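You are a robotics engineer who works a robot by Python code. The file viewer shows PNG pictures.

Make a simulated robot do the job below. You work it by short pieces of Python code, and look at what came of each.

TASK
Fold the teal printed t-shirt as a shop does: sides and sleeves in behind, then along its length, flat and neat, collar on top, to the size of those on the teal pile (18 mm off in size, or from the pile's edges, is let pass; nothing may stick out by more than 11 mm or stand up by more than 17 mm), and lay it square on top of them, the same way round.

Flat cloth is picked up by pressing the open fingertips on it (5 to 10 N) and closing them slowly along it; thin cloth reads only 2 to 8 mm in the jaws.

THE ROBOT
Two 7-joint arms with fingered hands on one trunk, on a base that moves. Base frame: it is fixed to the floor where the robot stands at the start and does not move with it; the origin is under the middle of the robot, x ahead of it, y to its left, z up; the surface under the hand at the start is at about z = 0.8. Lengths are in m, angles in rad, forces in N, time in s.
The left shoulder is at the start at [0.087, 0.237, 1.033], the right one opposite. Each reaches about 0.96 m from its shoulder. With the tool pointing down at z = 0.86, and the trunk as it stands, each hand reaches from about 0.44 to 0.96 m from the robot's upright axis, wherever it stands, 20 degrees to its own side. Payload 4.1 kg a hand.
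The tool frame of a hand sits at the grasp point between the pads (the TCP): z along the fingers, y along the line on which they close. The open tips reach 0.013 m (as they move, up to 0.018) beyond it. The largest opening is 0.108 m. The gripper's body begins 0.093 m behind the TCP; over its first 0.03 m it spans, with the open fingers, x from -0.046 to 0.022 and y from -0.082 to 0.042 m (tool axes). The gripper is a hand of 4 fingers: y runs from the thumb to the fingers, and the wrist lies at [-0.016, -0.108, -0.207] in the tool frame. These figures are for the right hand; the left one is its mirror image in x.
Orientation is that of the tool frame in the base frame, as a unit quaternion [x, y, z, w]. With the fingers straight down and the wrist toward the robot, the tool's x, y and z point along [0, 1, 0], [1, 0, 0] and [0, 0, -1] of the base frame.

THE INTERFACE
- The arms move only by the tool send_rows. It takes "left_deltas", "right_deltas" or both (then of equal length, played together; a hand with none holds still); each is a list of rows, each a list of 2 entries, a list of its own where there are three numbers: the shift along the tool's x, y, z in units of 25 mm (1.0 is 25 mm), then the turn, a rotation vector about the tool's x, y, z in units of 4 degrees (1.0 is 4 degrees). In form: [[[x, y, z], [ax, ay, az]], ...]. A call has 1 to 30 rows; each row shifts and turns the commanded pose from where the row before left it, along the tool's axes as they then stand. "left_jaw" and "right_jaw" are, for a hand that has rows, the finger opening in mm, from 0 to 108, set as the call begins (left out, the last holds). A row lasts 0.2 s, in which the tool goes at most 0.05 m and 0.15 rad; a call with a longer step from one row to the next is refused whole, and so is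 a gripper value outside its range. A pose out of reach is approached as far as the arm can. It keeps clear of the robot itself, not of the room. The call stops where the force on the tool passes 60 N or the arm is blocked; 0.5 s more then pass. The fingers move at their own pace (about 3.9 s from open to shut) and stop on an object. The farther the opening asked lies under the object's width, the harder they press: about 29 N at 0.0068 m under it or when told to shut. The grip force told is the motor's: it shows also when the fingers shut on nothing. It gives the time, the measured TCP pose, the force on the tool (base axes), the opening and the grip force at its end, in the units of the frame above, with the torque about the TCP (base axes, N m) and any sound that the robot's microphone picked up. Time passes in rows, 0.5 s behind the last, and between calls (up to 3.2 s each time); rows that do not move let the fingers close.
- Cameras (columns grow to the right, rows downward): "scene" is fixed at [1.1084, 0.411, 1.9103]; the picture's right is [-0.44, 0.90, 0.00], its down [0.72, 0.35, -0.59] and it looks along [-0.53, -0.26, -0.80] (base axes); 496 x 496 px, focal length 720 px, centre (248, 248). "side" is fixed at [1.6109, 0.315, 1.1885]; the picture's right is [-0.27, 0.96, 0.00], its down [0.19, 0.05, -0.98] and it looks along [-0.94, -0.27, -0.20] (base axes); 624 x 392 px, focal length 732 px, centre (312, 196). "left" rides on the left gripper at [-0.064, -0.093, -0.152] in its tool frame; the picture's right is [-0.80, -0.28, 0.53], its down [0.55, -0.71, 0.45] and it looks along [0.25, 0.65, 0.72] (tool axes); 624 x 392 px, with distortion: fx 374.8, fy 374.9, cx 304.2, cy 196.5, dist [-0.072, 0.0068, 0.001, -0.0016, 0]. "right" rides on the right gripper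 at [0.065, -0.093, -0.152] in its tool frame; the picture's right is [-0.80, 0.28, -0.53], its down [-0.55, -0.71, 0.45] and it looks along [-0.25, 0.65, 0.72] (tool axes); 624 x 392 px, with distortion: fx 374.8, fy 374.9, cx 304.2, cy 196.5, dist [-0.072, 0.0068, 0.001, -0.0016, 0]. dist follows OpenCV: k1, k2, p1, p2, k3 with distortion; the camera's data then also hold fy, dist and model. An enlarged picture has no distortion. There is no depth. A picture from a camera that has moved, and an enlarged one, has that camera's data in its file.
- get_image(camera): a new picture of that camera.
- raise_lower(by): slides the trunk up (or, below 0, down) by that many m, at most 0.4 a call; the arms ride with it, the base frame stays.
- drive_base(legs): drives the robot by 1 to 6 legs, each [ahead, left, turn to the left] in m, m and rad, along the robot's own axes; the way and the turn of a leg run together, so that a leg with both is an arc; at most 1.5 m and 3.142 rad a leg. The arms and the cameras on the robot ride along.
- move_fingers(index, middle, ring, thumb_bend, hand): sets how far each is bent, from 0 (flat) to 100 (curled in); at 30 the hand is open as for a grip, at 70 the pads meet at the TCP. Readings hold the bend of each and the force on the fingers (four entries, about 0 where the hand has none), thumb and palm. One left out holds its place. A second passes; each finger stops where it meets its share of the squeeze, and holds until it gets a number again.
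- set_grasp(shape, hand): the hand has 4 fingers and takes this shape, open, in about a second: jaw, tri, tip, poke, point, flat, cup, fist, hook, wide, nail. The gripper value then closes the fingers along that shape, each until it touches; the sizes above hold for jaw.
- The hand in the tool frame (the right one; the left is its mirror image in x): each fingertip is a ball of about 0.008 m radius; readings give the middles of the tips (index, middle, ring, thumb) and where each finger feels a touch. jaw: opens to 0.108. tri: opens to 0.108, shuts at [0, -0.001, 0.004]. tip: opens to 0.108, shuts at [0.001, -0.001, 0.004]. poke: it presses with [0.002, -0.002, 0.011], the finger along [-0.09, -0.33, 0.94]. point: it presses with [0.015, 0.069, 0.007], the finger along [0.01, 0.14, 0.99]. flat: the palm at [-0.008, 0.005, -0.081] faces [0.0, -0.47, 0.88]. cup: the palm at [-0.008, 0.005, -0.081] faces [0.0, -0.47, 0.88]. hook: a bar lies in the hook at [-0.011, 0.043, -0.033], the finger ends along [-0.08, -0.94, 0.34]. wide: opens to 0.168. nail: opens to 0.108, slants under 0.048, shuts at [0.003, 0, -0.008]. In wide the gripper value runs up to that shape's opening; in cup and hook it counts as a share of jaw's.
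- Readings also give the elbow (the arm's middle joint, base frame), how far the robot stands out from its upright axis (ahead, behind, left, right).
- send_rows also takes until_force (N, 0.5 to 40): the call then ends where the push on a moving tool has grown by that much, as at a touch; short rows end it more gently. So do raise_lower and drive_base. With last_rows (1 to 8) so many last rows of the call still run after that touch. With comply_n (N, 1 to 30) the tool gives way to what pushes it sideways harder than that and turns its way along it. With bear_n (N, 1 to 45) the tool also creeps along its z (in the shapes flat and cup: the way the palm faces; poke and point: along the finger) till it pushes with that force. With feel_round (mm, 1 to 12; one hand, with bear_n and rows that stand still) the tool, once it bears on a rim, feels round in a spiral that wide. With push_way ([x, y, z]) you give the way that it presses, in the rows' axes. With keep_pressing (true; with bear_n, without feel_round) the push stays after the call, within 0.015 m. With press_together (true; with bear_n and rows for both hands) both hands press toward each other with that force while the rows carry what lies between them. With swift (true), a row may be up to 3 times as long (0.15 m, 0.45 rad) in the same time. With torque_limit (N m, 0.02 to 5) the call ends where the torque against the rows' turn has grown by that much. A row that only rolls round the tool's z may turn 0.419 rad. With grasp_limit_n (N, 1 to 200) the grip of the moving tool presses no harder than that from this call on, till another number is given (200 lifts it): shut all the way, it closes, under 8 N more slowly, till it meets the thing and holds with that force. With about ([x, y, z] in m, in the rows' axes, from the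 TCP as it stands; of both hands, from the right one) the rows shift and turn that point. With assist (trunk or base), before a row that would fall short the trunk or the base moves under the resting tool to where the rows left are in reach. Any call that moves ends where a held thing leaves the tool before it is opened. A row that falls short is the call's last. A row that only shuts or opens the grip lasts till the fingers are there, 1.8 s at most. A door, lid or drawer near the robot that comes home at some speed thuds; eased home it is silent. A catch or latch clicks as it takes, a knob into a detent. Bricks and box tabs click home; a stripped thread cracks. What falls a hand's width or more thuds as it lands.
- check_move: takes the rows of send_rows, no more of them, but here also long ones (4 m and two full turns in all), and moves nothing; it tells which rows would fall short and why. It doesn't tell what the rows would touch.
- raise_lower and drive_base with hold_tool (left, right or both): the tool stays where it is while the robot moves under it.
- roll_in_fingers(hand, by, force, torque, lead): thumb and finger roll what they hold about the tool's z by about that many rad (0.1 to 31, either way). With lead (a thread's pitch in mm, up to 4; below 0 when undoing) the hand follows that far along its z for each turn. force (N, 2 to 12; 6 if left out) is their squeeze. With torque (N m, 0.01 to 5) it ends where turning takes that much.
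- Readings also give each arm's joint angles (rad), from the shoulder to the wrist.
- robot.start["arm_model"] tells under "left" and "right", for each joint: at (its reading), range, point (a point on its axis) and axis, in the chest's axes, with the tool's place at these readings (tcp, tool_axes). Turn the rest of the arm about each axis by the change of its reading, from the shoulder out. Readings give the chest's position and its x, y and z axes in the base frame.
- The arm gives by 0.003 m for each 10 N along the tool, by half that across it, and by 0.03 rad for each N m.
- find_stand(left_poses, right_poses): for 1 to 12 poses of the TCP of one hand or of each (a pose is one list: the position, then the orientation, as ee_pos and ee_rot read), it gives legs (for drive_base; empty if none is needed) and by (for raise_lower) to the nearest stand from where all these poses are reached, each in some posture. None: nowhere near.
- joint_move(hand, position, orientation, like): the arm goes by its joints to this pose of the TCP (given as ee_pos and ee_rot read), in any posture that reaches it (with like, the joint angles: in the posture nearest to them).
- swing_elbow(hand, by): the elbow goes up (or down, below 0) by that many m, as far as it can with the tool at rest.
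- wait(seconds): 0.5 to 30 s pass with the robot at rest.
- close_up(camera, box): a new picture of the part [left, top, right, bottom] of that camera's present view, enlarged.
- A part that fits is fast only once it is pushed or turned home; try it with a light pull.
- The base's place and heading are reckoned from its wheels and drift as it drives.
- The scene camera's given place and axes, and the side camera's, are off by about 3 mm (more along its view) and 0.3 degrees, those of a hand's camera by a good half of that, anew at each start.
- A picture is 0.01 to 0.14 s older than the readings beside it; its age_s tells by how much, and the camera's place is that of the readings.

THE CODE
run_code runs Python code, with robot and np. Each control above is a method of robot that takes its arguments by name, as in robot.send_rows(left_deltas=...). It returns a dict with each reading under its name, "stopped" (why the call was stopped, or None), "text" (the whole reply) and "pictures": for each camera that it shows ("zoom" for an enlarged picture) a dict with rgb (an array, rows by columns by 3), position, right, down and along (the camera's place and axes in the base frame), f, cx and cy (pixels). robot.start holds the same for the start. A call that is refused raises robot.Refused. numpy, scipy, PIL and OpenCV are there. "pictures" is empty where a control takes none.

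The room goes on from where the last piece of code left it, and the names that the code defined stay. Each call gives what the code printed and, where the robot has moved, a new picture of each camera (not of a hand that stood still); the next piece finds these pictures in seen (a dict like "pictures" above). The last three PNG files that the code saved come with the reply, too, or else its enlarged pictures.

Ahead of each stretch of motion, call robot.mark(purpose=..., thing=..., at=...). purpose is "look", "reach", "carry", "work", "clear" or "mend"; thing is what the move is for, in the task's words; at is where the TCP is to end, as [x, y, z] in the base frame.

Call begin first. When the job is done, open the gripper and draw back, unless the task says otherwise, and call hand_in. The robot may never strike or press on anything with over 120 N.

Request:
begin()

```text
The code runs in /workdir/runs/start0.
clock: 0.0
left_ee_pos: [0.5436, 0.4262, 1.0803]
left_ee_rot: [0.706, 0.708, -0.001, 0.0]
left_contact_force: [0.0, 0.0, 0.0]
left_moment: [0.0, 0.0, 0.0]
left_opening: 0.1075
left_grasp_force: 0.0
left_shape: jaw
left_bend: [30.0, 30.0, 30.0, 30.0]
left_finger forces: [0.1, 0.1, 0.1, 0.0, 0.0, 0.0]
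left_fingertips: [[-0.0091, 0.0617, 0.004], [0.0105, 0.0623, 0.0042], [0.0277, 0.0619, -0.0006], [0.0066, -0.0611, 0.0024]]
left_joint angles: [0.86, 1.492, -0.094, 2.087, 1.499, -1.717, 0.763]
left_elbow: [0.216, 0.597, 1.07]
right_ee_pos: [0.6885, -0.0965, 1.1064]
right_ee_rot: [0.706, 0.708, 0.0, 0.0]
right_contact_force: [0.0, 0.0, 0.0]
right_moment: [0.0, 0.0, 0.0]
right_opening: 0.108
right_grasp_force: 0.0
right_shape: jaw
right_bend: [30.0, 30.0, 30.0, 30.0]
right_finger forces: [0.0, 0.0, 0.0, 0.0, 0.1, 0.0]
right_fingertips: [[0.0094, 0.0614, 0.0034], [-0.0099, 0.0627, 0.0043], [-0.0281, 0.062, -0.0007], [-0.0077, -0.0619, 0.0022]]
right_joint angles: [1.749, 0.84, -0.93, 1.321, -1.881, 1.658, -2.34]
right_elbow: [0.424, -0.376, 1.177]
trunk travel left (down, up): [-0.532, 0.408]
robot x, y, heading: [0.002, 0.001, 0.001]
stands out: [0.77, 0.29, 0.68, 0.46]
chest position: [0.0041, 0.0013, 1.0251]
chest axes: [[1.0, 0.0, -0.004], [0.0, 1.0, -0.0012], [0.004, 0.0012, 1.0]]
at 0 s; pictures: scene, right, left, side
```

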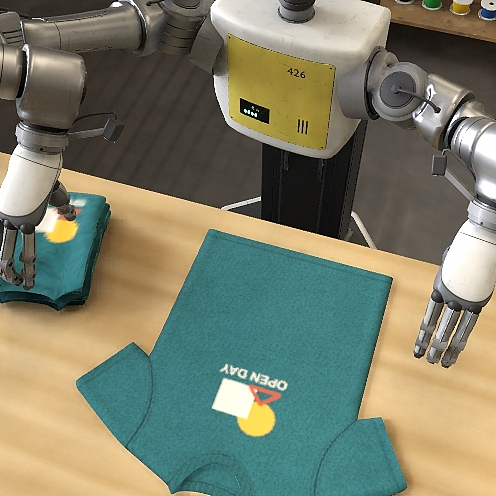

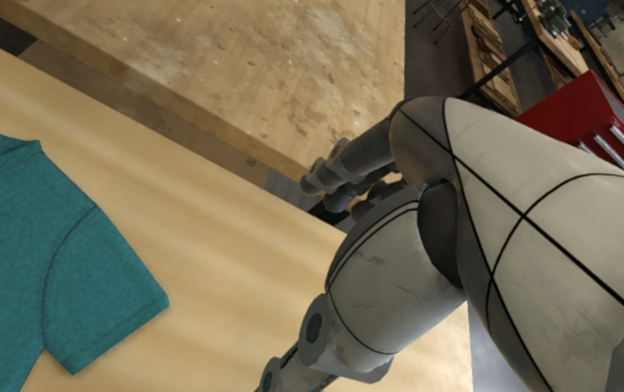

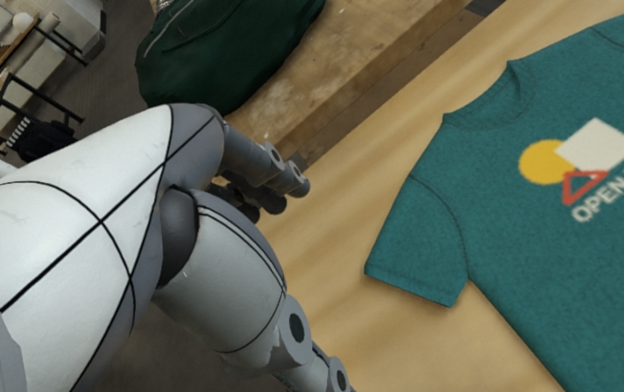

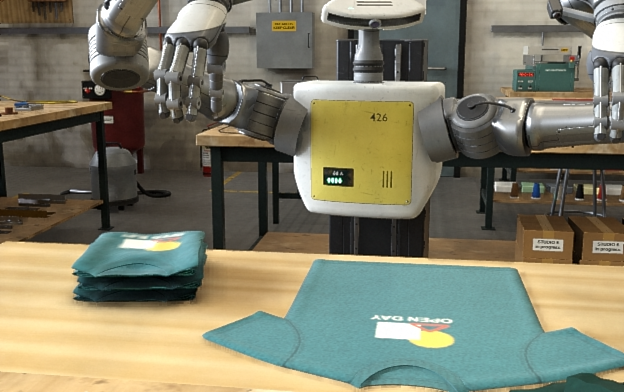

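```python
import numpy as np, json
from PIL import Image
print(robot.start.keys())
for k,v in robot.start['pictures'].items():
    print(k,{a:(b if a!='rgb' else b.shape) for a,b in v.items()})
print(robot.start['arm_model'])
r=robot.close_up(camera='scene',box=[0,160,165,325])
print({a:(b if a!='rgb' else b.shape) for a,b in r['pictures']['zoom'].items()})
r=robot.close_up(camera='side',box=[50,200,250,330])
r=robot.close_up(camera='scene',box=[50,200,450,496])
```

```text
dict_keys(['stopped', 'text', 'clock', 'left_ee_pos', 'left_ee_rot', 'left_contact_force', 'left_moment', 'left_opening', 'left_grasp_force', 'left_shape', 'left_bend', 'left_finger forces', 'left_fingertips', 'left_joint angles', 'left_elbow', 'right_ee_pos', 'right_ee_rot', 'right_contact_force', 'right_moment', 'right_opening', 'right_grasp_force', 'right_shape', 'right_bend', 'right_finger forces', 'right_fingertips', 'right_joint angles', 'right_elbow', 'trunk travel left (down, up)', 'robot x, y, heading', 'stands out', 'chest position', 'chest axes', 'pictures', 'arm_model'])
scene {'position': array([1.1084, 0.411 , 1.9103]), 'right': array([-0.4388,  0.8986,  0.    ]), 'down': array([ 0.7225,  0.3528, -0.5946]), 'along': array([-0.5343, -0.2609, -0.804 ]), 'f': 720.1, 'cx': 248.0, 'cy': 248.0, 'age_s': 0.085, 'rgb': (496, 496, 3)}
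right {'position': array([ 0.5964, -0.032 ,  1.2575]), 'right': array([ 0.2845, -0.7963,  0.5338]), 'down': array([-0.7041, -0.5514, -0.4474]), 'along': array([ 0.6506, -0.2485, -0.7176]), 'f': 374.8, 'cx': 304.2, 'cy': 196.5, 'fy': 374.9, 'dist': array([-0.072 ,  0.0068,  0.001 , -0.0016,  0.    ]), 'model': 'radial', 'age_s': 0.09, 'rgb': (392, 624, 3)}
left {'position': array([0.4512, 0.3619, 1.2327]), 'right': array([-0.2812, -0.8005, -0.5293]), 'down': array([-0.7079,  0.5454, -0.4489]), 'along': array([ 0.648 ,  0.2484, -0.72  ]), 'f': 374.8, 'cx': 304.2, 'cy': 196.5, 'fy': 374.9, 'dist': array([-0.072 ,  0.0068,  0.001 , -0.0016,  0.    ]), 'model': 'radial', 'age_s': 0.093, 'rgb': (392, 624, 3)}
side {'position': array([1.6109, 0.315 , 1.1885]), 'right': array([-0.2722,  0.9622,  0.    ]), 'down': array([ 0.1887,  0.0534, -0.9806]), 'along': array([-0.9436, -0.2669, -0.1961]), 'f': 731.5, 'cx': 312.0, 'cy': 196.0, 'age_s': 0.101, 'rgb': (392, 624, 3)}
{'left': {'at': [0.8608, 1.49191, -0.09425, 2.08794, 1.49924, -1.71775, 0.76306], 'range': [[-1.15192, 2.96706], [-0.40143, 2.56563], [-2.56563, 2.56563], [0.03491, 2.51327], [-2.86234, 2.86234], [-2.00713, 2.00713], [-3.00197, 3.00197]], 'point': [[0.0659, 0.1644, 0.0008], [0.0823, 0.2357, 0.0082], [0.1145, 0.3459, 0.0135], [0.2121, 0.5952, 0.0468], [0.2817, 0.5456, 0.1164], [0.4254, 0.4395, 0.2672], [0.4587, 0.4396, 0.2235]], 'axis': [[0.0012, -0.955, -0.2967], [0.6489, -0.225, 0.7268], [-0.2803, -0.9588, -0.0466], [0.6431, -0.1516, -0.7506], [-0.4809, 0.6829, -0.5499], [-0.5484, -0.7236, -0.4191], [-0.6063, -0.0011, 0.7952]], 'slides': [False, False, False, False, False, False, False], 'tcp': [0.5348, 0.4235, 0.0608], 'tool_axes': [[-0.0017, 1.0, 0.0001], [1.0, 0.0017, 0.0057], [0.0057, 0.0001, -1.0]]}, 'right':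 {'at': [1.74882, 0.83968, -0.93026, 1.32034, -1.88094, 1.65736, -2.34084], 'range': [[-1.15192, 2.96706], [-0.40143, 2.56563], [-2.56563, 2.56563], [0.03491, 2.51327], [-2.86234, 2.86234], [-2.00713, 2.00713], [-3.00197, 3.00197]], 'point': [[0.0659, -0.1669, 0.0004], [0.0872, -0.233, 0.0248], [0.184, -0.2843, 0.0593], [0.4194, -0.377, 0.1532], [0.4954, -0.3218, 0.2109], [0.5698, -0.116, 0.2929], [0.6033, -0.1159, 0.2492]], 'axis': [[-0.0012, -0.9557, 0.2943], [0.1809, -0.2897, -0.9399], [0.8431, -0.4464, 0.2999], [-0.4477, -0.2737, 0.8513], [0.4975, 0.7148, 0.4915], [-0.5709, 0.6964, -0.4349], [0.6076, 0.0021, -0.7942]], 'slides': [False, False, False, False, False, False, False], 'tcp': [0.6796, -0.0993, 0.0868], 'tool_axes': [[-0.001, 1.0, 0.0019], [1.0, 0.001, 0.0073], [0.0073, 0.0019, -1.0]]}}
{'position': array([1.1084, 0.411 , 1.9103]), 'right': array([-0.4388,  0.8986,  0.    ]), 'down': array([ 0.7225,  0.3528, -0.5946]), 'along': array([-0.5343, -0.2609, -0.804 ]), 'f': 2164.6, 'cx': 745.5, 'cy': 264.5, 'age_s': 0.085, 'rgb': (496, 496, 3)}
at 0 s; pictures: 002_zoom.png, 003_zoom.png, 004_zoom.png
```

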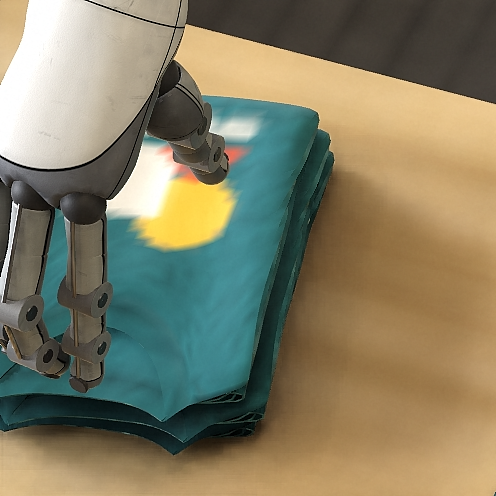

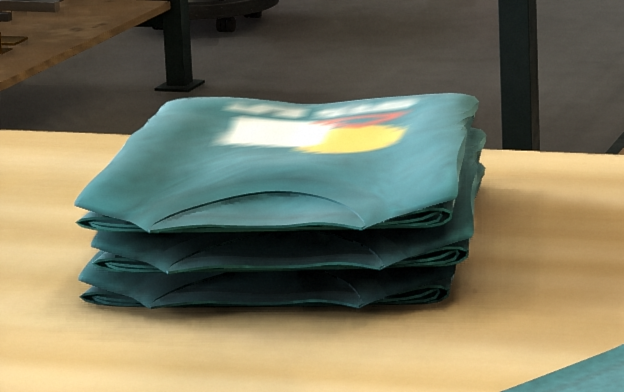

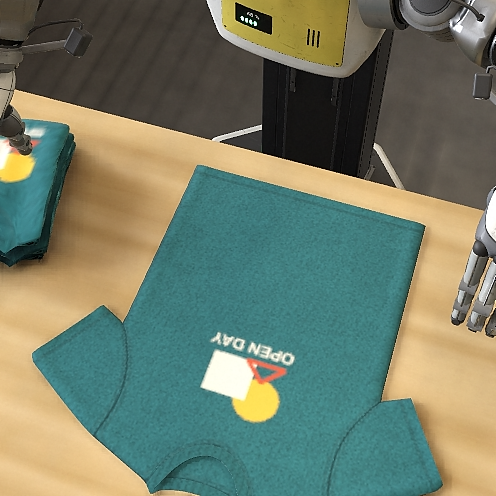

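```python
import cv2
from scipy.spatial.transform import Rotation as Rot
def proj(c,P):
    P=np.asarray(P,float)
    d=P-np.array(c['position'])
    x=d@np.array(c['right']);y=d@np.array(c['down']);z=d@np.array(c['along'])
    a=x/z;b=y/z
    if 'dist' in c and c['dist'] is not None:
        k1,k2,p1,p2,k3=c['dist'];r2=a*a+b*b
        s=1+k1*r2+k2*r2**2+k3*r2**3
        a,b=a*s+2*p1*a*b+p2*(r2+2*a*a), b*s+p1*(r2+2*b*b)+2*p2*a*b
    u=c['cx']+c['f']*a; v=c['cy']+c.get('fy',c['f'])*b
    u=np.where(z>0,u,-1e4)
    return np.stack([u,v],-1)
def ray(c,u,v):
    a=(u-c['cx'])/c['f'];b=(v-c['cy'])/c.get('fy',c['f'])
    if 'dist' in c and c['dist'] is not None:
        K=np.array([[c['f'],0,c['cx']],[0,c['fy'],c['cy']],[0,0,1]])
        a,b=cv2.undistortPoints(np.array([[[u,v]]],float),K,np.array(c['dist']))[0,0]
    d=a*np.array(c['right'])+b*np.array(c['down'])+np.array(c['along'])
    return d/np.linalg.norm(d)
def unproj(c,u,v,z=0.8):
    d=ray(c,u,v);p=np.array(c['position'])
    return p+d*(z-p[2])/d[2]
def tri(obs):
    A=np.zeros((3,3));b=np.zeros(3)
    for c,u,v in obs:
        d=ray(c,u,v);M=np.eye(3)-np.outer(d,d);A+=M;b+=M@np.array(c['position'])
    P=np.linalg.solve(A,b)
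    return P,[np.round(proj(c,P)-[u,v],1) for c,u,v in obs]
def ortho(c,z=0.8,xr=(0.2,1.1),yr=(-0.5,0.7),s=800,grid=0.1):
    # picture: up = +x, left = +y
    H=int((xr[1]-xr[0])*s);W=int((yr[1]-yr[0])*s)
    X=xr[1]-(np.arange(H)+.5)/s;Y=yr[1]-(np.arange(W)+.5)/s
    YY,XX=np.meshgrid(Y,X)
    uv=proj(c,np.stack([XX,YY,np.full_like(XX,z)],-1)).astype(np.float32)
    im=cv2.remap(np.ascontiguousarray(c['rgb']),uv[...,0]-0.5,uv[...,1]-0.5,cv2.INTER_CUBIC)
    if grid:
        ov=im.copy()
        for x in np.arange(np.ceil(xr[0]/grid)*grid,xr[1],grid):
            r=int((xr[1]-x)*s);cv2.line(ov,(0,r),(W,r),(255,255,255),1);cv2.putText(im,'%.2f'%x,(2,r-2),0,0.4,(255,0,0),1);cv2.putText(ov,'%.2f'%x,(2,r-2),0,0.4,(255,0,0),1)
        for y in np.arange(np.ceil(yr[0]/grid)*grid,yr[1],grid):
            q=int((yr[1]-y)*s);cv2.line(ov,(q,0),(q,H),(255,255,255),1);cv2.putText(im,'%.2f'%y,(q+2,12),0,0.4,(255,0,0),1);cv2.putText(ov,'%.2f'%y,(q+2,12),0,0.4,(255,0,0),1)
        im=cv2.addWeighted(im,0.7,ov,0.3,0)
    return im
def save(im,n): Image.fromarray(im).save(n)
P0=robot.start['pictures']
save(ortho(P0['scene']),'o_scene.png')
save(ortho(P0['side']),'o_side.png')
a=ortho(P0['left']);b=ortho(P0['right'])
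save(np.vstack([a[:500],b[:500]]),'o_hands.png')
```

```text
at 0 s; pictures: o_scene.png, o_side.png, o_hands.png
```

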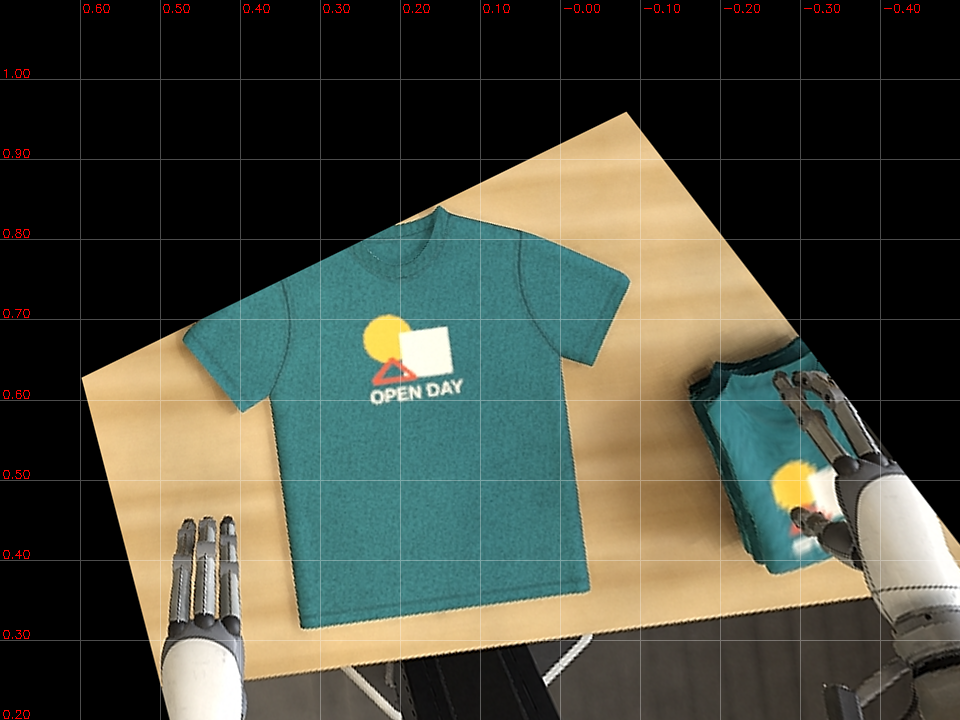

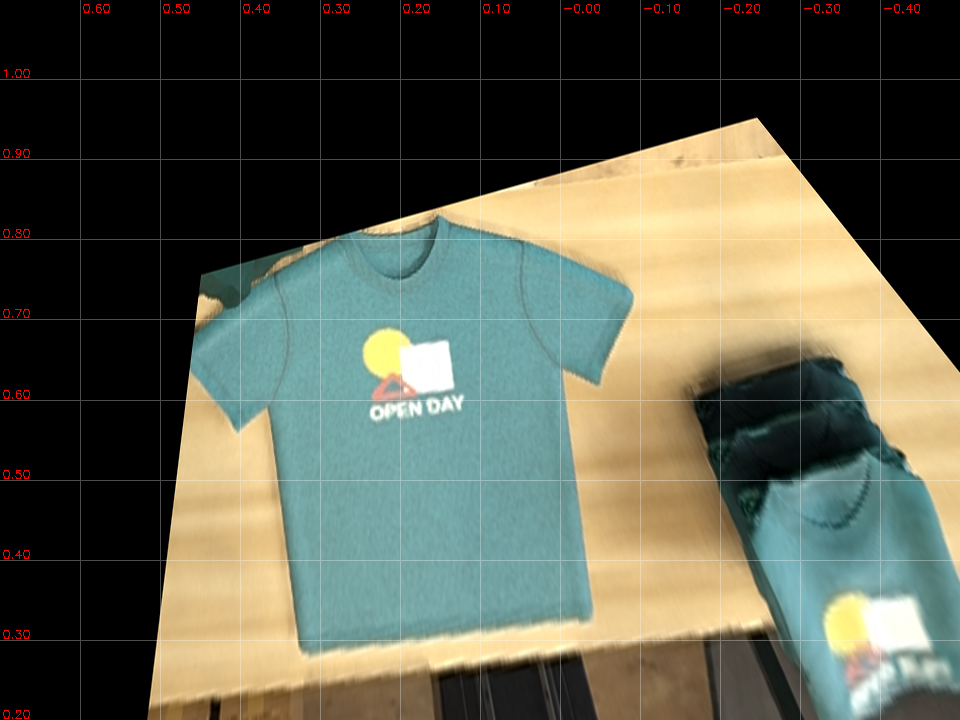

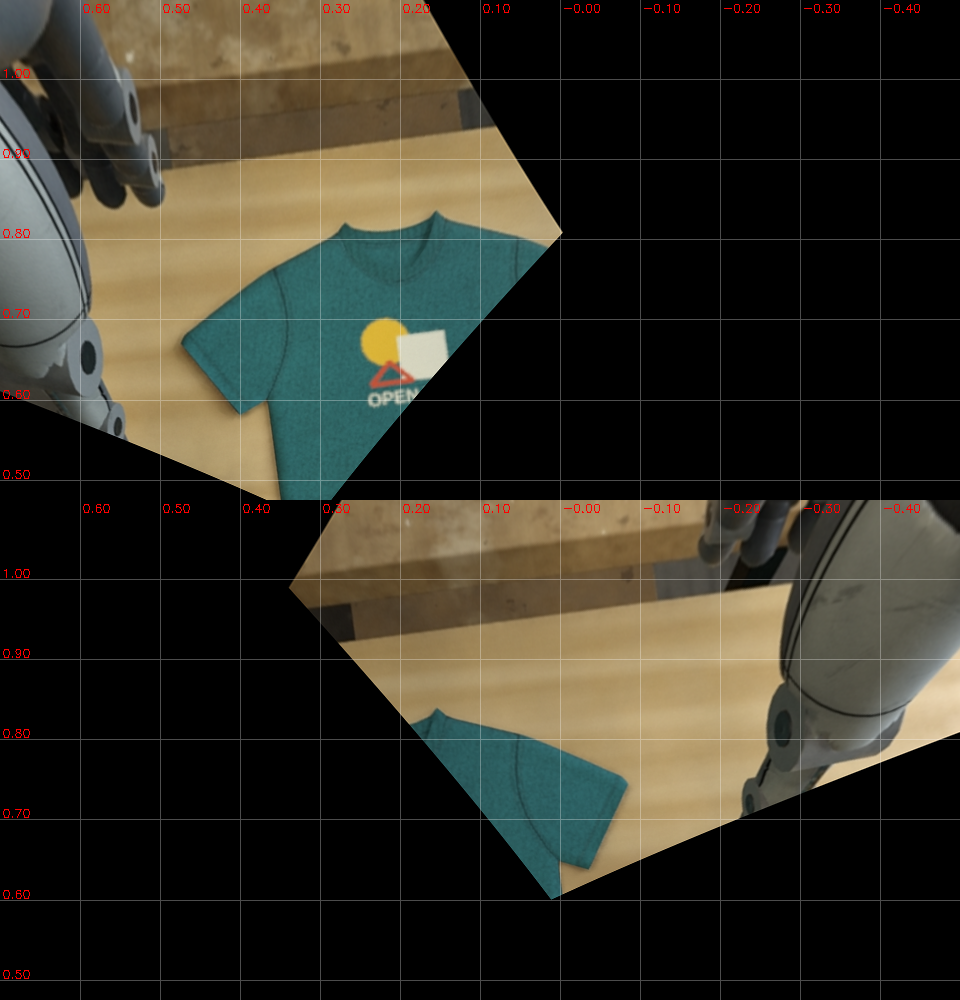

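```python
Z={}
Z['s_collar']=robot.close_up(camera='side',box=[335,330,475,392])['pictures']['zoom']
Z['s_sleeve']=robot.close_up(camera='side',box=[190,295,320,377])['pictures']['zoom']
Z['s_pileR']=robot.close_up(camera='side',box=[115,225,225,310])['pictures']['zoom']
```

```text
at 0 s; pictures: 005_zoom.png, 006_zoom.png, 007_zoom.png
```

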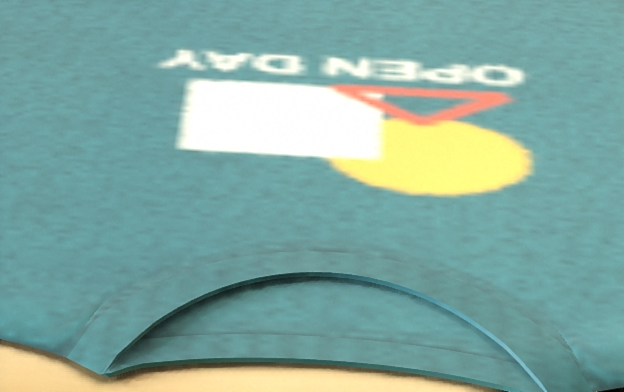

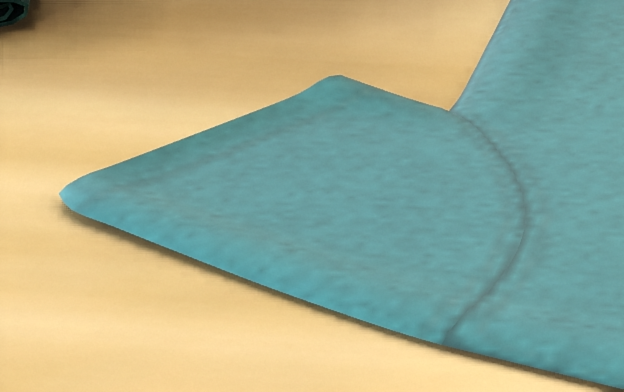

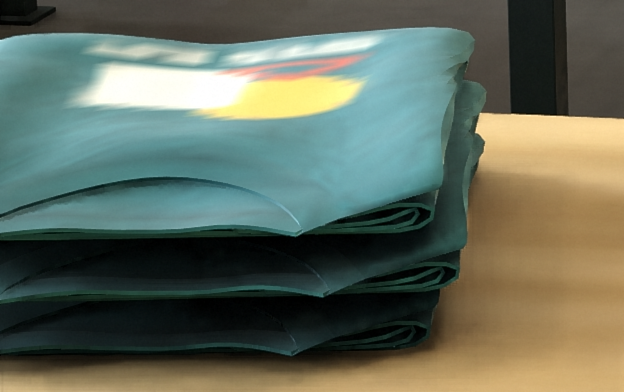

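```python
Z['s_pileL']=robot.close_up(camera='side',box=[60,225,170,310])['pictures']['zoom']
Z['c_pile1']=robot.close_up(camera='scene',box=[20,240,103,323])['pictures']['zoom']
Z['c_pile2']=robot.close_up(camera='scene',box=[45,180,128,263])['pictures']['zoom']
for k,v in Z.items(): print(k,v['f'],v['cx'],v['cy'],v['rgb'].shape)
```

```text
s_collar 3260.3 -102.5 -481.6 (392, 624, 3)
s_sleeve 3496.8 584.5 -473.3 (392, 624, 3)
s_pileR 3373.4 966.9 -133.7 (392, 624, 3)
s_pileL 3373.4 1220.5 -133.7 (392, 624, 3)
c_pile1 4303.1 1362.5 47.8 (496, 496, 3)
c_pile2 4303.1 1213.1 406.4 (496, 496, 3)
at 0 s; pictures: 008_zoom.png, 009_zoom.png, 010_zoom.png
```

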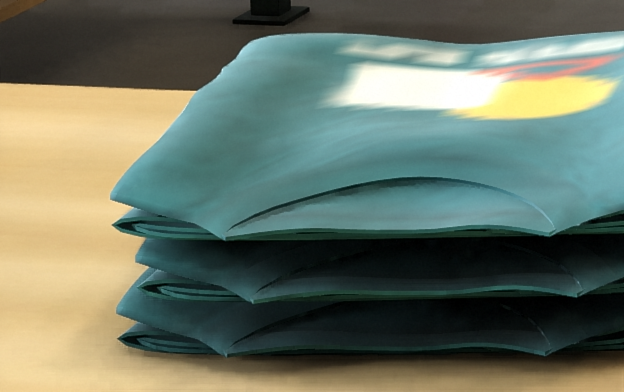

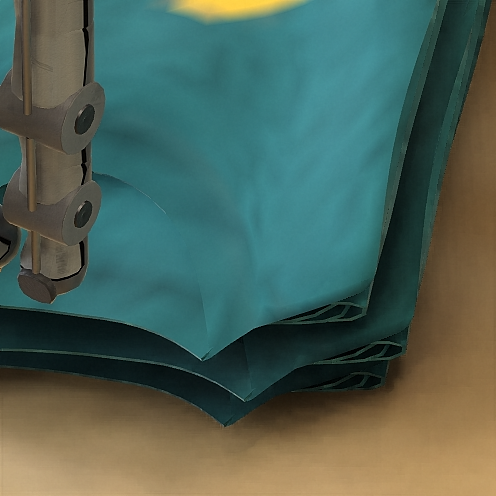

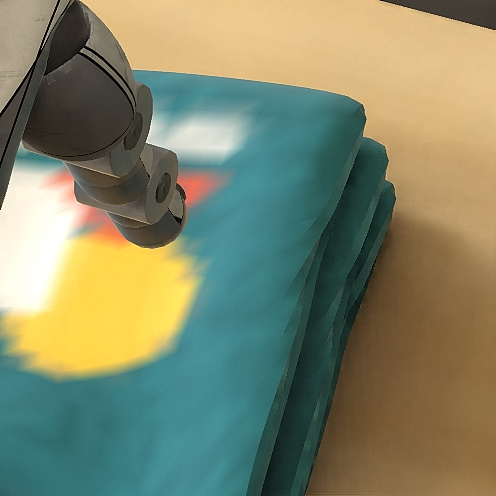

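```python
np.set_printoptions(precision=4,suppress=True,linewidth=150)
print('top collar tip L',tri([(Z['s_pileR'],299,235),(Z['c_pile1'],203,360)]))
print('mid collar tip L',tri([(Z['s_pileR'],324,296),(Z['c_pile1'],247,401)]))
print('bot collar tip L',tri([(Z['s_pileR'],294,355),(Z['c_pile1'],227,426)]))
print('top shoulder L',tri([(Z['s_pileR'],442,186),(Z['c_pile1'],371,287)]))
print('top hem corner L',tri([(Z['s_pileR'],433,222),(Z['c_pile1'],366,314)]))
print('top fold corner L',tri([(Z['s_pileR'],472,35),(Z['c_pile2'],362,104)]))
print('mid fold corner L',tri([(Z['s_pileR'],484,87),(Z['c_pile2'],385,146)]))
print('bot fold corner L',tri([(Z['s_pileR'],484,138),(Z['c_pile2'],394,186)]))
Z['c_collar']=robot.close_up(camera='scene',box=[150,372,274,496])['pictures']['zoom']
Z['c_hemR']=robot.close_up(camera='scene',box=[180,200,263,283])['pictures']['zoom']
Z['c_hemL']=robot.close_up(camera='scene',box=[330,240,413,323])['pictures']['zoom']
```

```text
top collar tip L (array([ 0.6553, -0.1825,  0.8553]), [array([-2.7, -1. ]), array([3.3, 0.8])])
mid collar tip L (array([ 0.6524, -0.1753,  0.834 ]), [array([-0.9, -0.4]), array([1.3, 0.3])])
bot collar tip L (array([ 0.6533, -0.1868,  0.813 ]), [array([-1.7, -0.7]), array([2.1, 0.5])])
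top shoulder L (array([ 0.6167, -0.149 ,  0.8634]), [array([-1.9, -0.7]), array([2.5, 0.7])])
top hem corner L (array([ 0.6197, -0.1513,  0.8516]), [array([-2. , -0.8]), array([2.5, 0.7])])
top fold corner L (array([ 0.4239, -0.2243,  0.8634]), [array([-2.6, -1. ]), array([3.4, 1. ])])
mid fold corner L (array([ 0.4217, -0.2209,  0.8419]), [array([-2.7, -1. ]), array([3.6, 1. ])])
bot fold corner L (array([ 0.4213, -0.2216,  0.8209]), [array([-2.5, -0.9]), array([3.3, 1. ])])
at 0 s; pictures: 011_zoom.png, 012_zoom.png, 013_zoom.png
```

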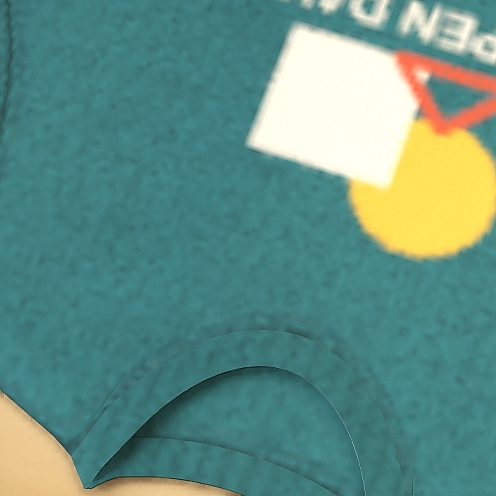

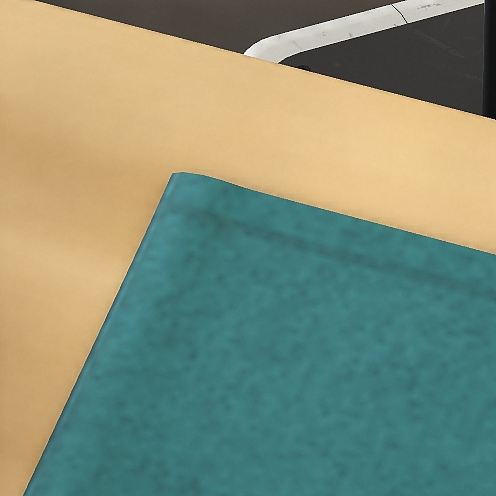

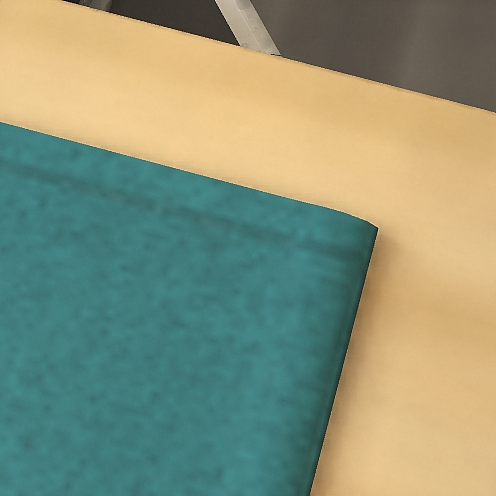

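```python
Z['l_print']=robot.close_up(camera='left',box=[420,45,624,173])['pictures']['zoom']
Z['l_sleeve']=robot.close_up(camera='left',box=[330,190,534,318])['pictures']['zoom']
Z['r_all']=robot.close_up(camera='right',box=[0,120,420,384])['pictures']['zoom']
```

```text
at 0 s; pictures: 014_zoom.png, 015_zoom.png, 016_zoom.png
```

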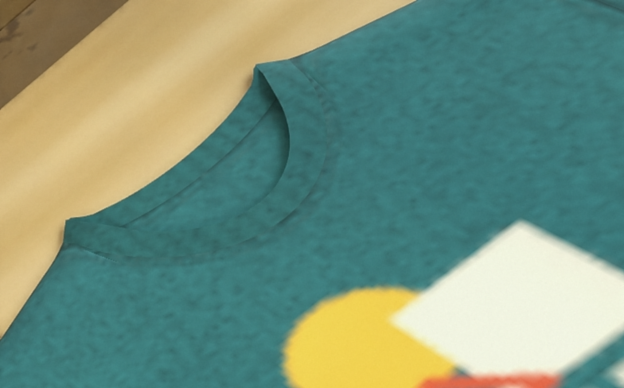

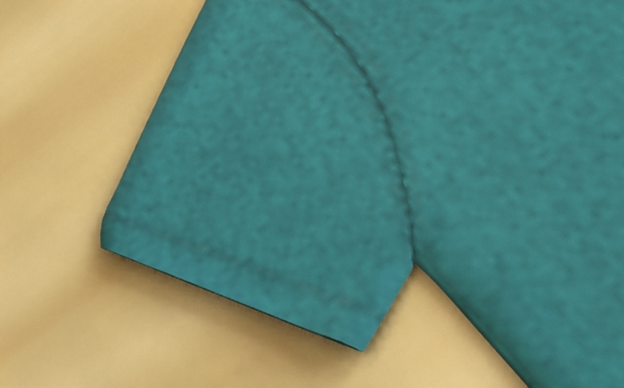

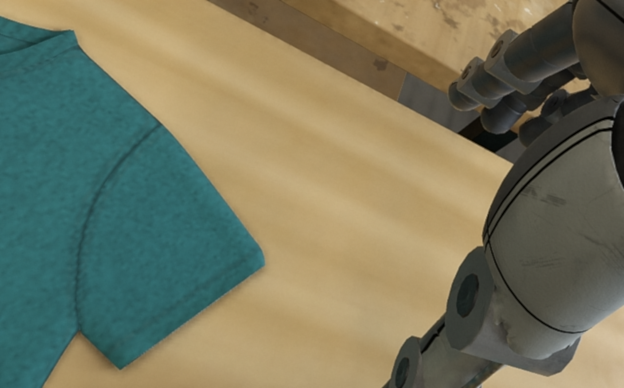

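```python
Z['c_slR']=robot.close_up(camera='scene',box=[60,330,184,454])['pictures']['zoom']
Z['c_slL']=robot.close_up(camera='scene',box=[310,372,434,496])['pictures']['zoom']
Z['s_hem']=robot.close_up(camera='side',box=[300,230,624,392])['pictures']['zoom']
```

```text
at 0 s; pictures: 017_zoom.png, 018_zoom.png, 019_zoom.png
```

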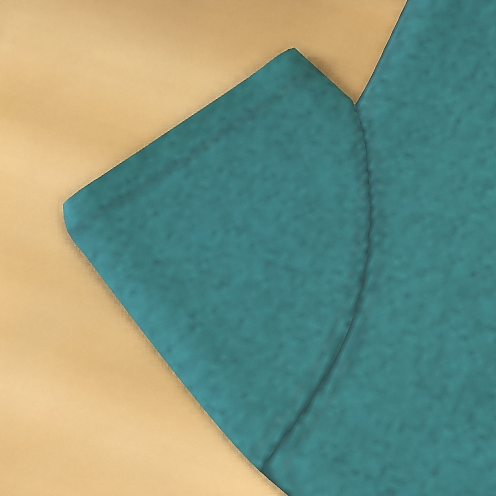

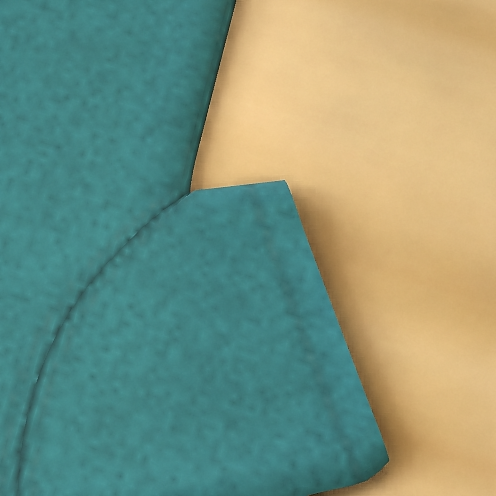

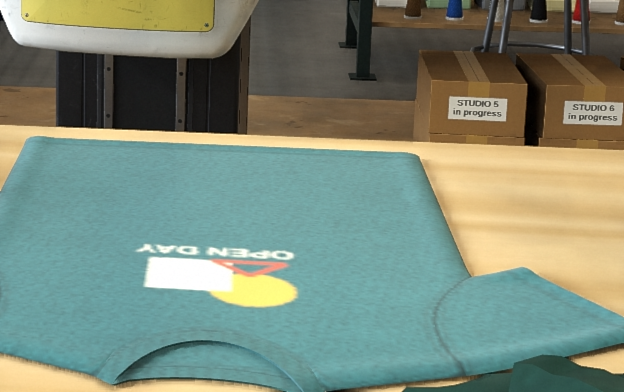

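```python
obs={
'collarR':[('s_collar',105,375),('c_collar',88,489),('l_print',256,66),('r_all',74,31)],
'sqTR':[('s_collar',178,149),('c_collar',247,145),('l_print',521,220)],
'sqTL':[('s_collar',381,159),('c_collar',388,188),('l_print',390,320)],
'sqBR':[('s_collar',190,80),('c_collar',295,23)],
'pitR':[('s_sleeve',450,110),('c_slR',356,105),('r_all',78,332)],
'cuffRlo':[('s_sleeve',337,75),('c_slR',293,48),('r_all',121,369)],
'cuffRhi':[('s_sleeve',59,194),('c_slR',63,205),('r_all',265,265)],
'shR':[('s_sleeve',444,343),('c_slR',262,470),('r_all',163,124)],
'pitL':[('s_hem',470,277),('c_slL',191,191),('l_sleeve',414,265)],
'cuffLlo':[('s_hem',524,267),('c_slL',286,180),('l_sleeve',363,351)],
'cuffLhi':[('c_slL',389,461),('l_sleeve',101,247)],
'hemR':[('s_hem',28,138),('c_hemR',174,173)],
'hemL':[('s_hem',418,155),('c_hemL',378,228)],
'collarL':[('l_print',66,220),('s_hem',322,392)],
'p1':[('s_pileR',299,235),('c_pile1',203,360)],
'p2':[('s_pileR',324,296),('c_pile1',247,401)],
'p3':[('s_pileR',294,355),('c_pile1',227,426)],
'p4':[('s_pileR',442,186),('c_pile1',371,287)],
}
from scipy.optimize import least_squares
camof={'s':'side','c':'scene','l':'left','r':'right'}
names=list(obs)
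X0=np.array([tri([(Z[k],u,v) for k,u,v in obs[n]])[0] for n in names])
def adj(c,p):
    c=dict(c);R=Rot.from_rotvec(p[3:]).as_matrix()
    c['position']=np.array(c['position'])+p[:3]
    for k in('right','down','along'): c[k]=R@np.array(c[k])
    return c
cams=['side','scene','left','right']
def res(x):
    cp={k:x[6*i:6*i+6] for i,k in enumerate(cams)};X=x[24:].reshape(-1,3);r=[]
    for n,P in zip(names,X):
        for k,u,v in obs[n]:
            c=adj(Z[k],cp[camof[k[0]]]);w=1.5 if n!='collarL' else 5
            r+=list((proj(c,P)-[u,v])/w)
    for k in cams:
        s=1 if k in('side','scene') else .6
        r+=list(cp[k][:3]/(0.003*s))+list(cp[k][3:]/(np.radians(.3)*s*0.7))
    return np.array(r)
sol=least_squares(res,np.r_[np.zeros(24),X0.ravel()])
CP={k:sol.x[6*i:6*i+6] for i,k in enumerate(cams)};XS=dict(zip(names,sol.x[24:].reshape(-1,3)))
for k in cams: print(k,CP[k][:3]*1000,np.degrees(CP[k][3:]))
for n,a in zip(names,X0): print(n,a,XS[n])
print(np.abs(sol.fun).max(),np.sqrt((sol.fun**2).mean()))
```

```text
side [-0.0337  0.1453 -2.2865] [ 0.0357 -0.1675 -0.0389]
scene [-0.9306  0.4277 -0.1927] [ 0.0223  0.0821 -0.2025]
left [-0.1325  0.2476  1.4527] [-0.013  -0.0432 -0.0303]
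right [ 0.4797 -0.4539 -0.5602] [-0.022  -0.0002  0.0915]
collarR [0.8394 0.1529 0.8006] [0.8392 0.1534 0.799 ]
sqTR [0.6893 0.143  0.8032] [0.6885 0.1435 0.8006]
sqTL [0.6807 0.2033 0.8035] [0.68   0.204  0.8008]
sqBR [0.6377 0.1363 0.8089] [0.6304 0.1362 0.8003]
pitR [0.651  0.0005 0.8035] [0.6492 0.001  0.799 ]
cuffRlo [ 0.6416 -0.0374  0.8077] [ 0.6394 -0.0379  0.8028]
cuffRhi [ 0.7468 -0.0855  0.8042] [ 0.7451 -0.0854  0.8002]
shR [0.8088 0.0498 0.8029] [0.8071 0.0504 0.7989]
pitL [0.6022 0.3652 0.802 ] [0.6016 0.3669 0.7988]
cuffLlo [0.5826 0.3995 0.8061] [0.5817 0.4003 0.8023]
cuffLhi [0.6729 0.4735 0.7966] [0.6721 0.4745 0.7999]
hemR [ 0.3701 -0.0322  0.8116] [ 0.3589 -0.034   0.8016]
hemL [0.322  0.3252 0.8101] [0.3116 0.3276 0.8006]
collarL [0.8168 0.2725 0.8057] [0.8209 0.272  0.8026]
p1 [ 0.6553 -0.1825  0.8553] [ 0.6471 -0.1857  0.8466]
p2 [ 0.6524 -0.1753  0.834 ] [ 0.644  -0.1784  0.8251]
p3 [ 0.6533 -0.1868  0.813 ] [ 0.6449 -0.1901  0.8038]
p4 [ 0.6167 -0.149   0.8634] [ 0.6082 -0.1517  0.8547]
2.5129639586888666 0.5744688341378215
at 0 s; pictures: none, as the robot has not moved
```

```python
def C(c,name): return adj(c,CP[name])
zs=lambda k:C(Z[k],camof[k[0]])
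print('top fold corner L',tri([(zs('s_pileR'),472,35),(zs('c_pile2'),362,104)]))
print('mid fold corner L',tri([(zs('s_pileR'),484,87),(zs('c_pile2'),385,146)]))
print('bot fold corner L',tri([(zs('s_pileR'),484,138),(zs('c_pile2'),394,186)]))
print('top hem corner L',tri([(zs('s_pileR'),433,222),(zs('c_pile1'),366,314)]))
for n,u,v,z in [('top collar tip R',226,239,0.8466),('mid',253,302,0.8251),('bot',226,356,0.8038),('top shoulder R',110,198,0.8547),('top hem R',111,225,0.845),('mid sh R',135,263,0.833),('bot sh R',116,311,0.812),('top fold R',245,42,0.855)]:
    print(n,unproj(zs('s_pileL'),u,v,z))
zz=robot.close_up(camera='scene',box=[0,180,140,320])['pictures']['zoom']
a=ortho(C(zz,'scene'),z=0.855,xr=(0.35,0.75),yr=(-0.45,-0.1),s=1500,grid=0.05)
zz2=robot.close_up(camera='side',box=[60,220,220,320])['pictures']['zoom']
b=ortho(C(zz2,'side'),z=0.855,xr=(0.35,0.75),yr=(-0.45,-0.1),s=1500,grid=0.05)
save(np.hstack([a,b]),'pile.png')
```

```text
top fold corner L (array([ 0.4127, -0.2278,  0.8539]), [array([-1. , -0.5]), array([1.5, 0.4])])
mid fold corner L (array([ 0.4104, -0.2244,  0.8322]), [array([-1.1, -0.5]), array([1.6, 0.4])])
bot fold corner L (array([ 0.41  , -0.2251,  0.8108]), [array([-0.9, -0.4]), array([1.3, 0.3])])
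top hem corner L (array([ 0.6112, -0.154 ,  0.8428]), [array([-0.5, -0.3]), array([0.8, 0.2])])
top collar tip R [ 0.6802 -0.2861  0.8466]
mid [ 0.6784 -0.2785  0.8251]
bot [ 0.6747 -0.2923  0.8038]
top shoulder R [ 0.6736 -0.3333  0.8547]
top hem R [ 0.6727 -0.3342  0.845 ]
mid sh R [ 0.6741 -0.325   0.833 ]
bot sh R [ 0.6655 -0.3396  0.812 ]
top fold R [ 0.4786 -0.4024  0.855 ]
at 0 s; pictures: pile.png
```

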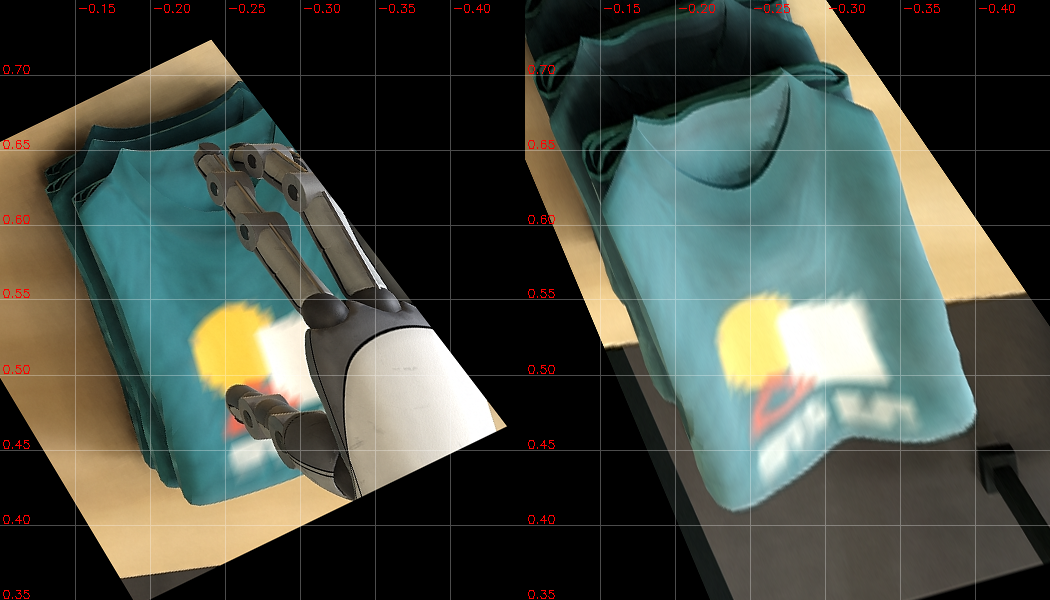

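```python
import time
ST=dict(robot.start)
def pose(h,st=None):
    st=st or ST
    return np.array(st[h+'_ee_pos'],float),Rot.from_quat(st[h+'_ee_rot'])
R0=Rot.from_matrix(np.array([[0,1,0],[1,0,0],[0,0,-1.]]).T)
def ori(yaw,pitch=0,roll=0):
    # yaw: heading of tool y (deg); pitch>0: fingertips swing toward +tool y (wrist lower/back); roll about the heading
    return Rot.from_euler('z',yaw,degrees=True)*Rot.from_euler('x',roll,degrees=True)*Rot.from_euler('y',-pitch,degrees=True)*R0
def rows_from(p,R,path):
    rows=[]
    for q,S in path:
        rows.append([list(map(float,R.inv().apply(np.array(q)-p)/0.025)),list(map(float,np.degrees((R.inv()*S).as_rotvec())/4))])
        p,R=np.array(q),S
    return rows
def chk(L=None,Rr=None):
    kw={}
    if L is not None: kw['left_deltas']=rows_from(*pose('left'),L)
    if Rr is not None: kw['right_deltas']=rows_from(*pose('right'),Rr)
    try:
        r=robot.check_move(**kw);return r['text']
    except robot.Refused as e: return 'REFUSED '+str(e)
th=np.radians(7.45);eu=np.array([np.cos(th),np.sin(th),0]);ev=np.array([-np.sin(th),np.cos(th),0]);O=np.array([0.3353,0.1468,0])
def S(u,v,z=0.8): return O+u*eu+v*ev+np.array([0,0,z])
for n in XS:
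    if n[0]!='p' or n[1]=='i': print(n,np.round([(XS[n]-O)@eu,(XS[n]-O)@ev],4))
for v in(0.0965,-0.0965):
    print('v',v,S(0.03,v),S(0.45,v))
    print('L near, R far',chk([(S(0.03,v,0.95),ori(97)),(S(0.03,v,0.81),ori(97))],[(S(0.45,v,0.95),ori(97)),(S(0.45,v,0.81),ori(97))]))
    print('R near, L far',chk([(S(0.45,v,0.95),ori(-83)),(S(0.45,v,0.81),ori(-83))],[(S(0.03,v,0.95),ori(-83)),(S(0.03,v,0.81),ori(-83))]))
```

```text
collarR [ 0.5005 -0.0588]
sqTR [ 0.3498 -0.049 ]
sqTL [0.3492 0.012 ]
sqBR [ 0.2913 -0.0488]
pitR [ 0.2924 -0.1852]
cuffRlo [ 0.2776 -0.2226]
cuffRhi [ 0.3762 -0.2834]
shR [ 0.4554 -0.1568]
pitL [0.2926 0.1837]
cuffLlo [0.2772 0.2194]
cuffLhi [0.3765 0.2812]
hemR [-0.0001 -0.1823]
hemL [-0.      0.1824]
collarL [0.4977 0.0612]
v 0.0965 [0.3525 0.2464 0.8   ] [0.769  0.3008 0.8   ]
L near, R far left hand would fall short: row 1, 2 (row 1: joint 4, 6 at its end (1 is at the shoulder); short by 0.176 m and 0.995 rad; another posture of the arm reaches the last pose; with assist the robot looks for a place from which the rows are in reach)
right hand would fall short: row 1, 2 (row 1: joint 7 at its end (1 is at the shoulder); short by 0.255 m and 0.977 rad; no clear posture reaches the last pose from here; it does with the base 0.2 m ahead and 0.0 to the left; with assist the robot looks for a place from which the rows are in reach)
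left fingertips at the last pose, as now bent (base frame): [[0.353, 0.307, 0.807], [0.334, 0.306, 0.807], [0.316, 0.304, 0.811], [0.351, 0.184, 0.809]]
right fingertips at the last pose, as now bent (base frame): [[0.752, 0.359, 0.807], [0.771, 0.362, 0.807], [0.789, 0.365, 0.811], [0.783, 0.24, 0.809]]
R near, L far right hand would fall short: row 1, 2 (row 1: the arm would meet the robot's body; short by 0.115 m and 0.332 rad; no clear posture reaches the last pose from here; it does with the base 0.0 m ahead and 0.1 to the left; it does with the tool turned by [0.524, 0.07, 0.0] rad about the base axes; with assist the robot looks for a place from which the rows are in reach)
left fingertips at the last pose, as now bent (base frame): [[0.766, 0.238, 0.807], [0.785, 0.239, 0.807], [0.803, 0.241, 0.811], [0.767, 0.361, 0.809]]
right fingertips at the last pose, as now bent (base frame): [[0.368, 0.186, 0.807], [0.349, 0.183, 0.807], [0.332, 0.181, 0.811], [0.338, 0.306, 0.809]]
v -0.0965 [0.3776 0.055  0.8   ] [0.794  0.1095 0.8   ]
L near, R far left hand would fall short: row 1, 2 (row 1: joint 3, 4 at its end (1 is at the shoulder); short by 0.25 m and 0.977 rad; another posture of the arm reaches the last pose; with assist the robot looks for a place from which the rows are in reach)
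right hand would fall short: row 1, 2 (row 1: joint 7 at its end (1 is at the shoulder); short by 0.175 m and 1.047 rad; no clear posture reaches the last pose from here; it does with the base 0.1 m ahead and 0.0 to the left; it does with the tool turned by [0.07, -0.524, 0.0] rad about the base axes; with assist the robot looks for a place from which the rows are in reach)
left fingertips at the last pose, as now bent (base frame): [[0.377, 0.116, 0.807], [0.358, 0.115, 0.807], [0.341, 0.112, 0.811], [0.376, -0.007, 0.809]]
right fingertips at the last pose, as now bent (base frame): [[0.777, 0.168, 0.807], [0.796, 0.171, 0.807], [0.814, 0.173, 0.811], [0.807, 0.049, 0.809]]
R near, L far every row is in reach
left fingertips at the last pose, as now bent (base frame): [[0.791, 0.046, 0.807], [0.81, 0.048, 0.807], [0.828, 0.05, 0.811], [0.792, 0.17, 0.809]]
right fingertips at the last pose, as now bent (base frame): [[0.393, -0.005, 0.807], [0.374, -0.008, 0.807], [0.356, -0.01, 0.811], [0.362, 0.114, 0.809]]
at 0 s; pictures: scene, side
```

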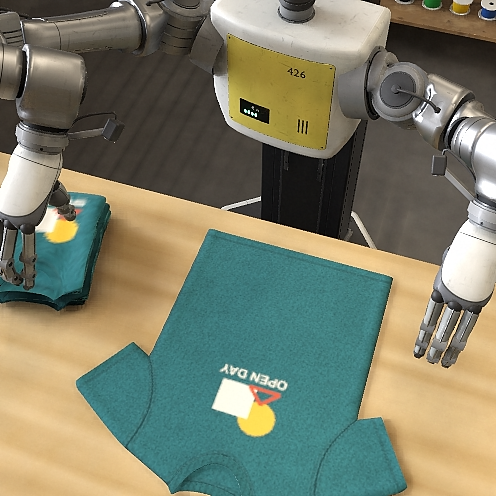

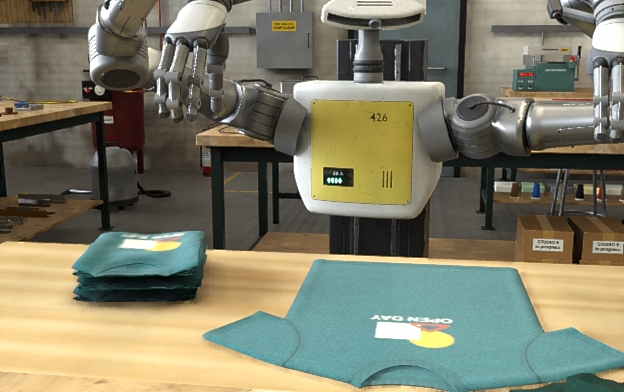

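```python
AM=robot.start['arm_model']
CH0=np.array(robot.start['chest position']);CHR=np.array(robot.start['chest axes']).T
def rotm(a,t):
    K=np.array([[0,-a[2],a[1]],[a[2],0,-a[0]],[-a[1],a[0],0]]);return np.eye(3)+np.sin(t)*K+(1-np.cos(t))*K@K
MD={h:dict(at=np.array(AM[h]['at']),rng=np.array(AM[h]['range']),pt=np.array(AM[h]['point']),ax=np.array(AM[h]['axis'])/np.linalg.norm(AM[h]['axis'],axis=1)[:,None],tcp=np.array(AM[h]['tcp']),T=np.array(AM[h]['tool_axes']).T) for h in('left','right')}
def fk(h,q,ch=None,chR=None):
    m=MD[h];R=(CHR if chR is None else chR).copy();t=(CH0 if ch is None else ch).copy();pts=[];axs=[]
    for i in range(7):
        pts.append(R@m['pt'][i]+t);axs.append(R@m['ax'][i])
        Q=rotm(m['ax'][i],q[i]-m['at'][i]);t=t+R@(m['pt'][i]-Q@m['pt'][i]);R=R@Q
    return R@m['tcp']+t,R@m['T'],np.array(pts),np.array(axs)
for h in('left','right'):
    p,R,pts,_=fk(h,MD[h]['at']);print(p,pose(h)[0],np.round(R-pose(h)[1].as_matrix(),3).ravel());print(pts)
def ik(h,p,R,q0,ch=None,chR=None,it=60,cen=0.03):
    q=np.array(q0,float);m=MD[h];lo,hi=m['rng'].T;Rm=R.as_matrix()
    for k in range(it):
        a,B,pts,axs=fk(h,q,ch,chR)
        e=np.r_[p-a,0.25*Rot.from_matrix(Rm@B.T).as_rotvec()]
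        J=np.vstack([np.cross(axs,a-pts).T,0.25*axs.T])
        Ji=J.T@np.linalg.inv(J@J.T+1e-4*np.eye(6))
        s=(q-(lo+hi)/2)/((hi-lo)/2)
        dq=Ji@e+(np.eye(7)-Ji@J)@(-cen*4*s**5)*(k<it-10)
        n=np.abs(dq).max()
        if n>0.3:dq*=0.3/n
        q=np.clip(q+dq,lo,hi)
    a,B,pts,axs=fk(h,q,ch,chR)
    return q,np.linalg.norm(p-a),np.linalg.norm(Rot.from_matrix(Rm@B.T).as_rotvec()),pts
import shutil,os
print(shutil.which('gcc'),shutil.which('cc'),os.cpu_count())
try:
    import numba;print('numba')
except Exception as e: print(e)
```

```text
[0.5391 0.4249 1.0833] [0.5436 0.4262 1.0803] [ 0.001  0.     0.003  0.    -0.001  0.     0.     0.003 -0.   ]
[[0.07   0.1657 1.0254]
 [0.0864 0.237  1.0327]
 [0.1187 0.3472 1.0377]
 [0.2164 0.5966 1.0703]
 [0.2863 0.547  1.1397]
 [0.4306 0.4411 1.2901]
 [0.4637 0.4412 1.2462]]
[ 0.684  -0.0979  1.1093] [ 0.6885 -0.0965  1.1064] [ 0.002  0.     0.003  0.    -0.002  0.001  0.001  0.003 -0.   ]
[[ 0.07   -0.1656  1.0254]
 [ 0.0914 -0.2317  1.0498]
 [ 0.1883 -0.2829  1.084 ]
 [ 0.4241 -0.3755  1.1771]
 [ 0.5003 -0.3202  1.2344]
 [ 0.5751 -0.1143  1.3159]
 [ 0.6084 -0.1143  1.272 ]]
None None 2
No module named 'numba'
at 0 s; pictures: none, as the robot has not moved
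```

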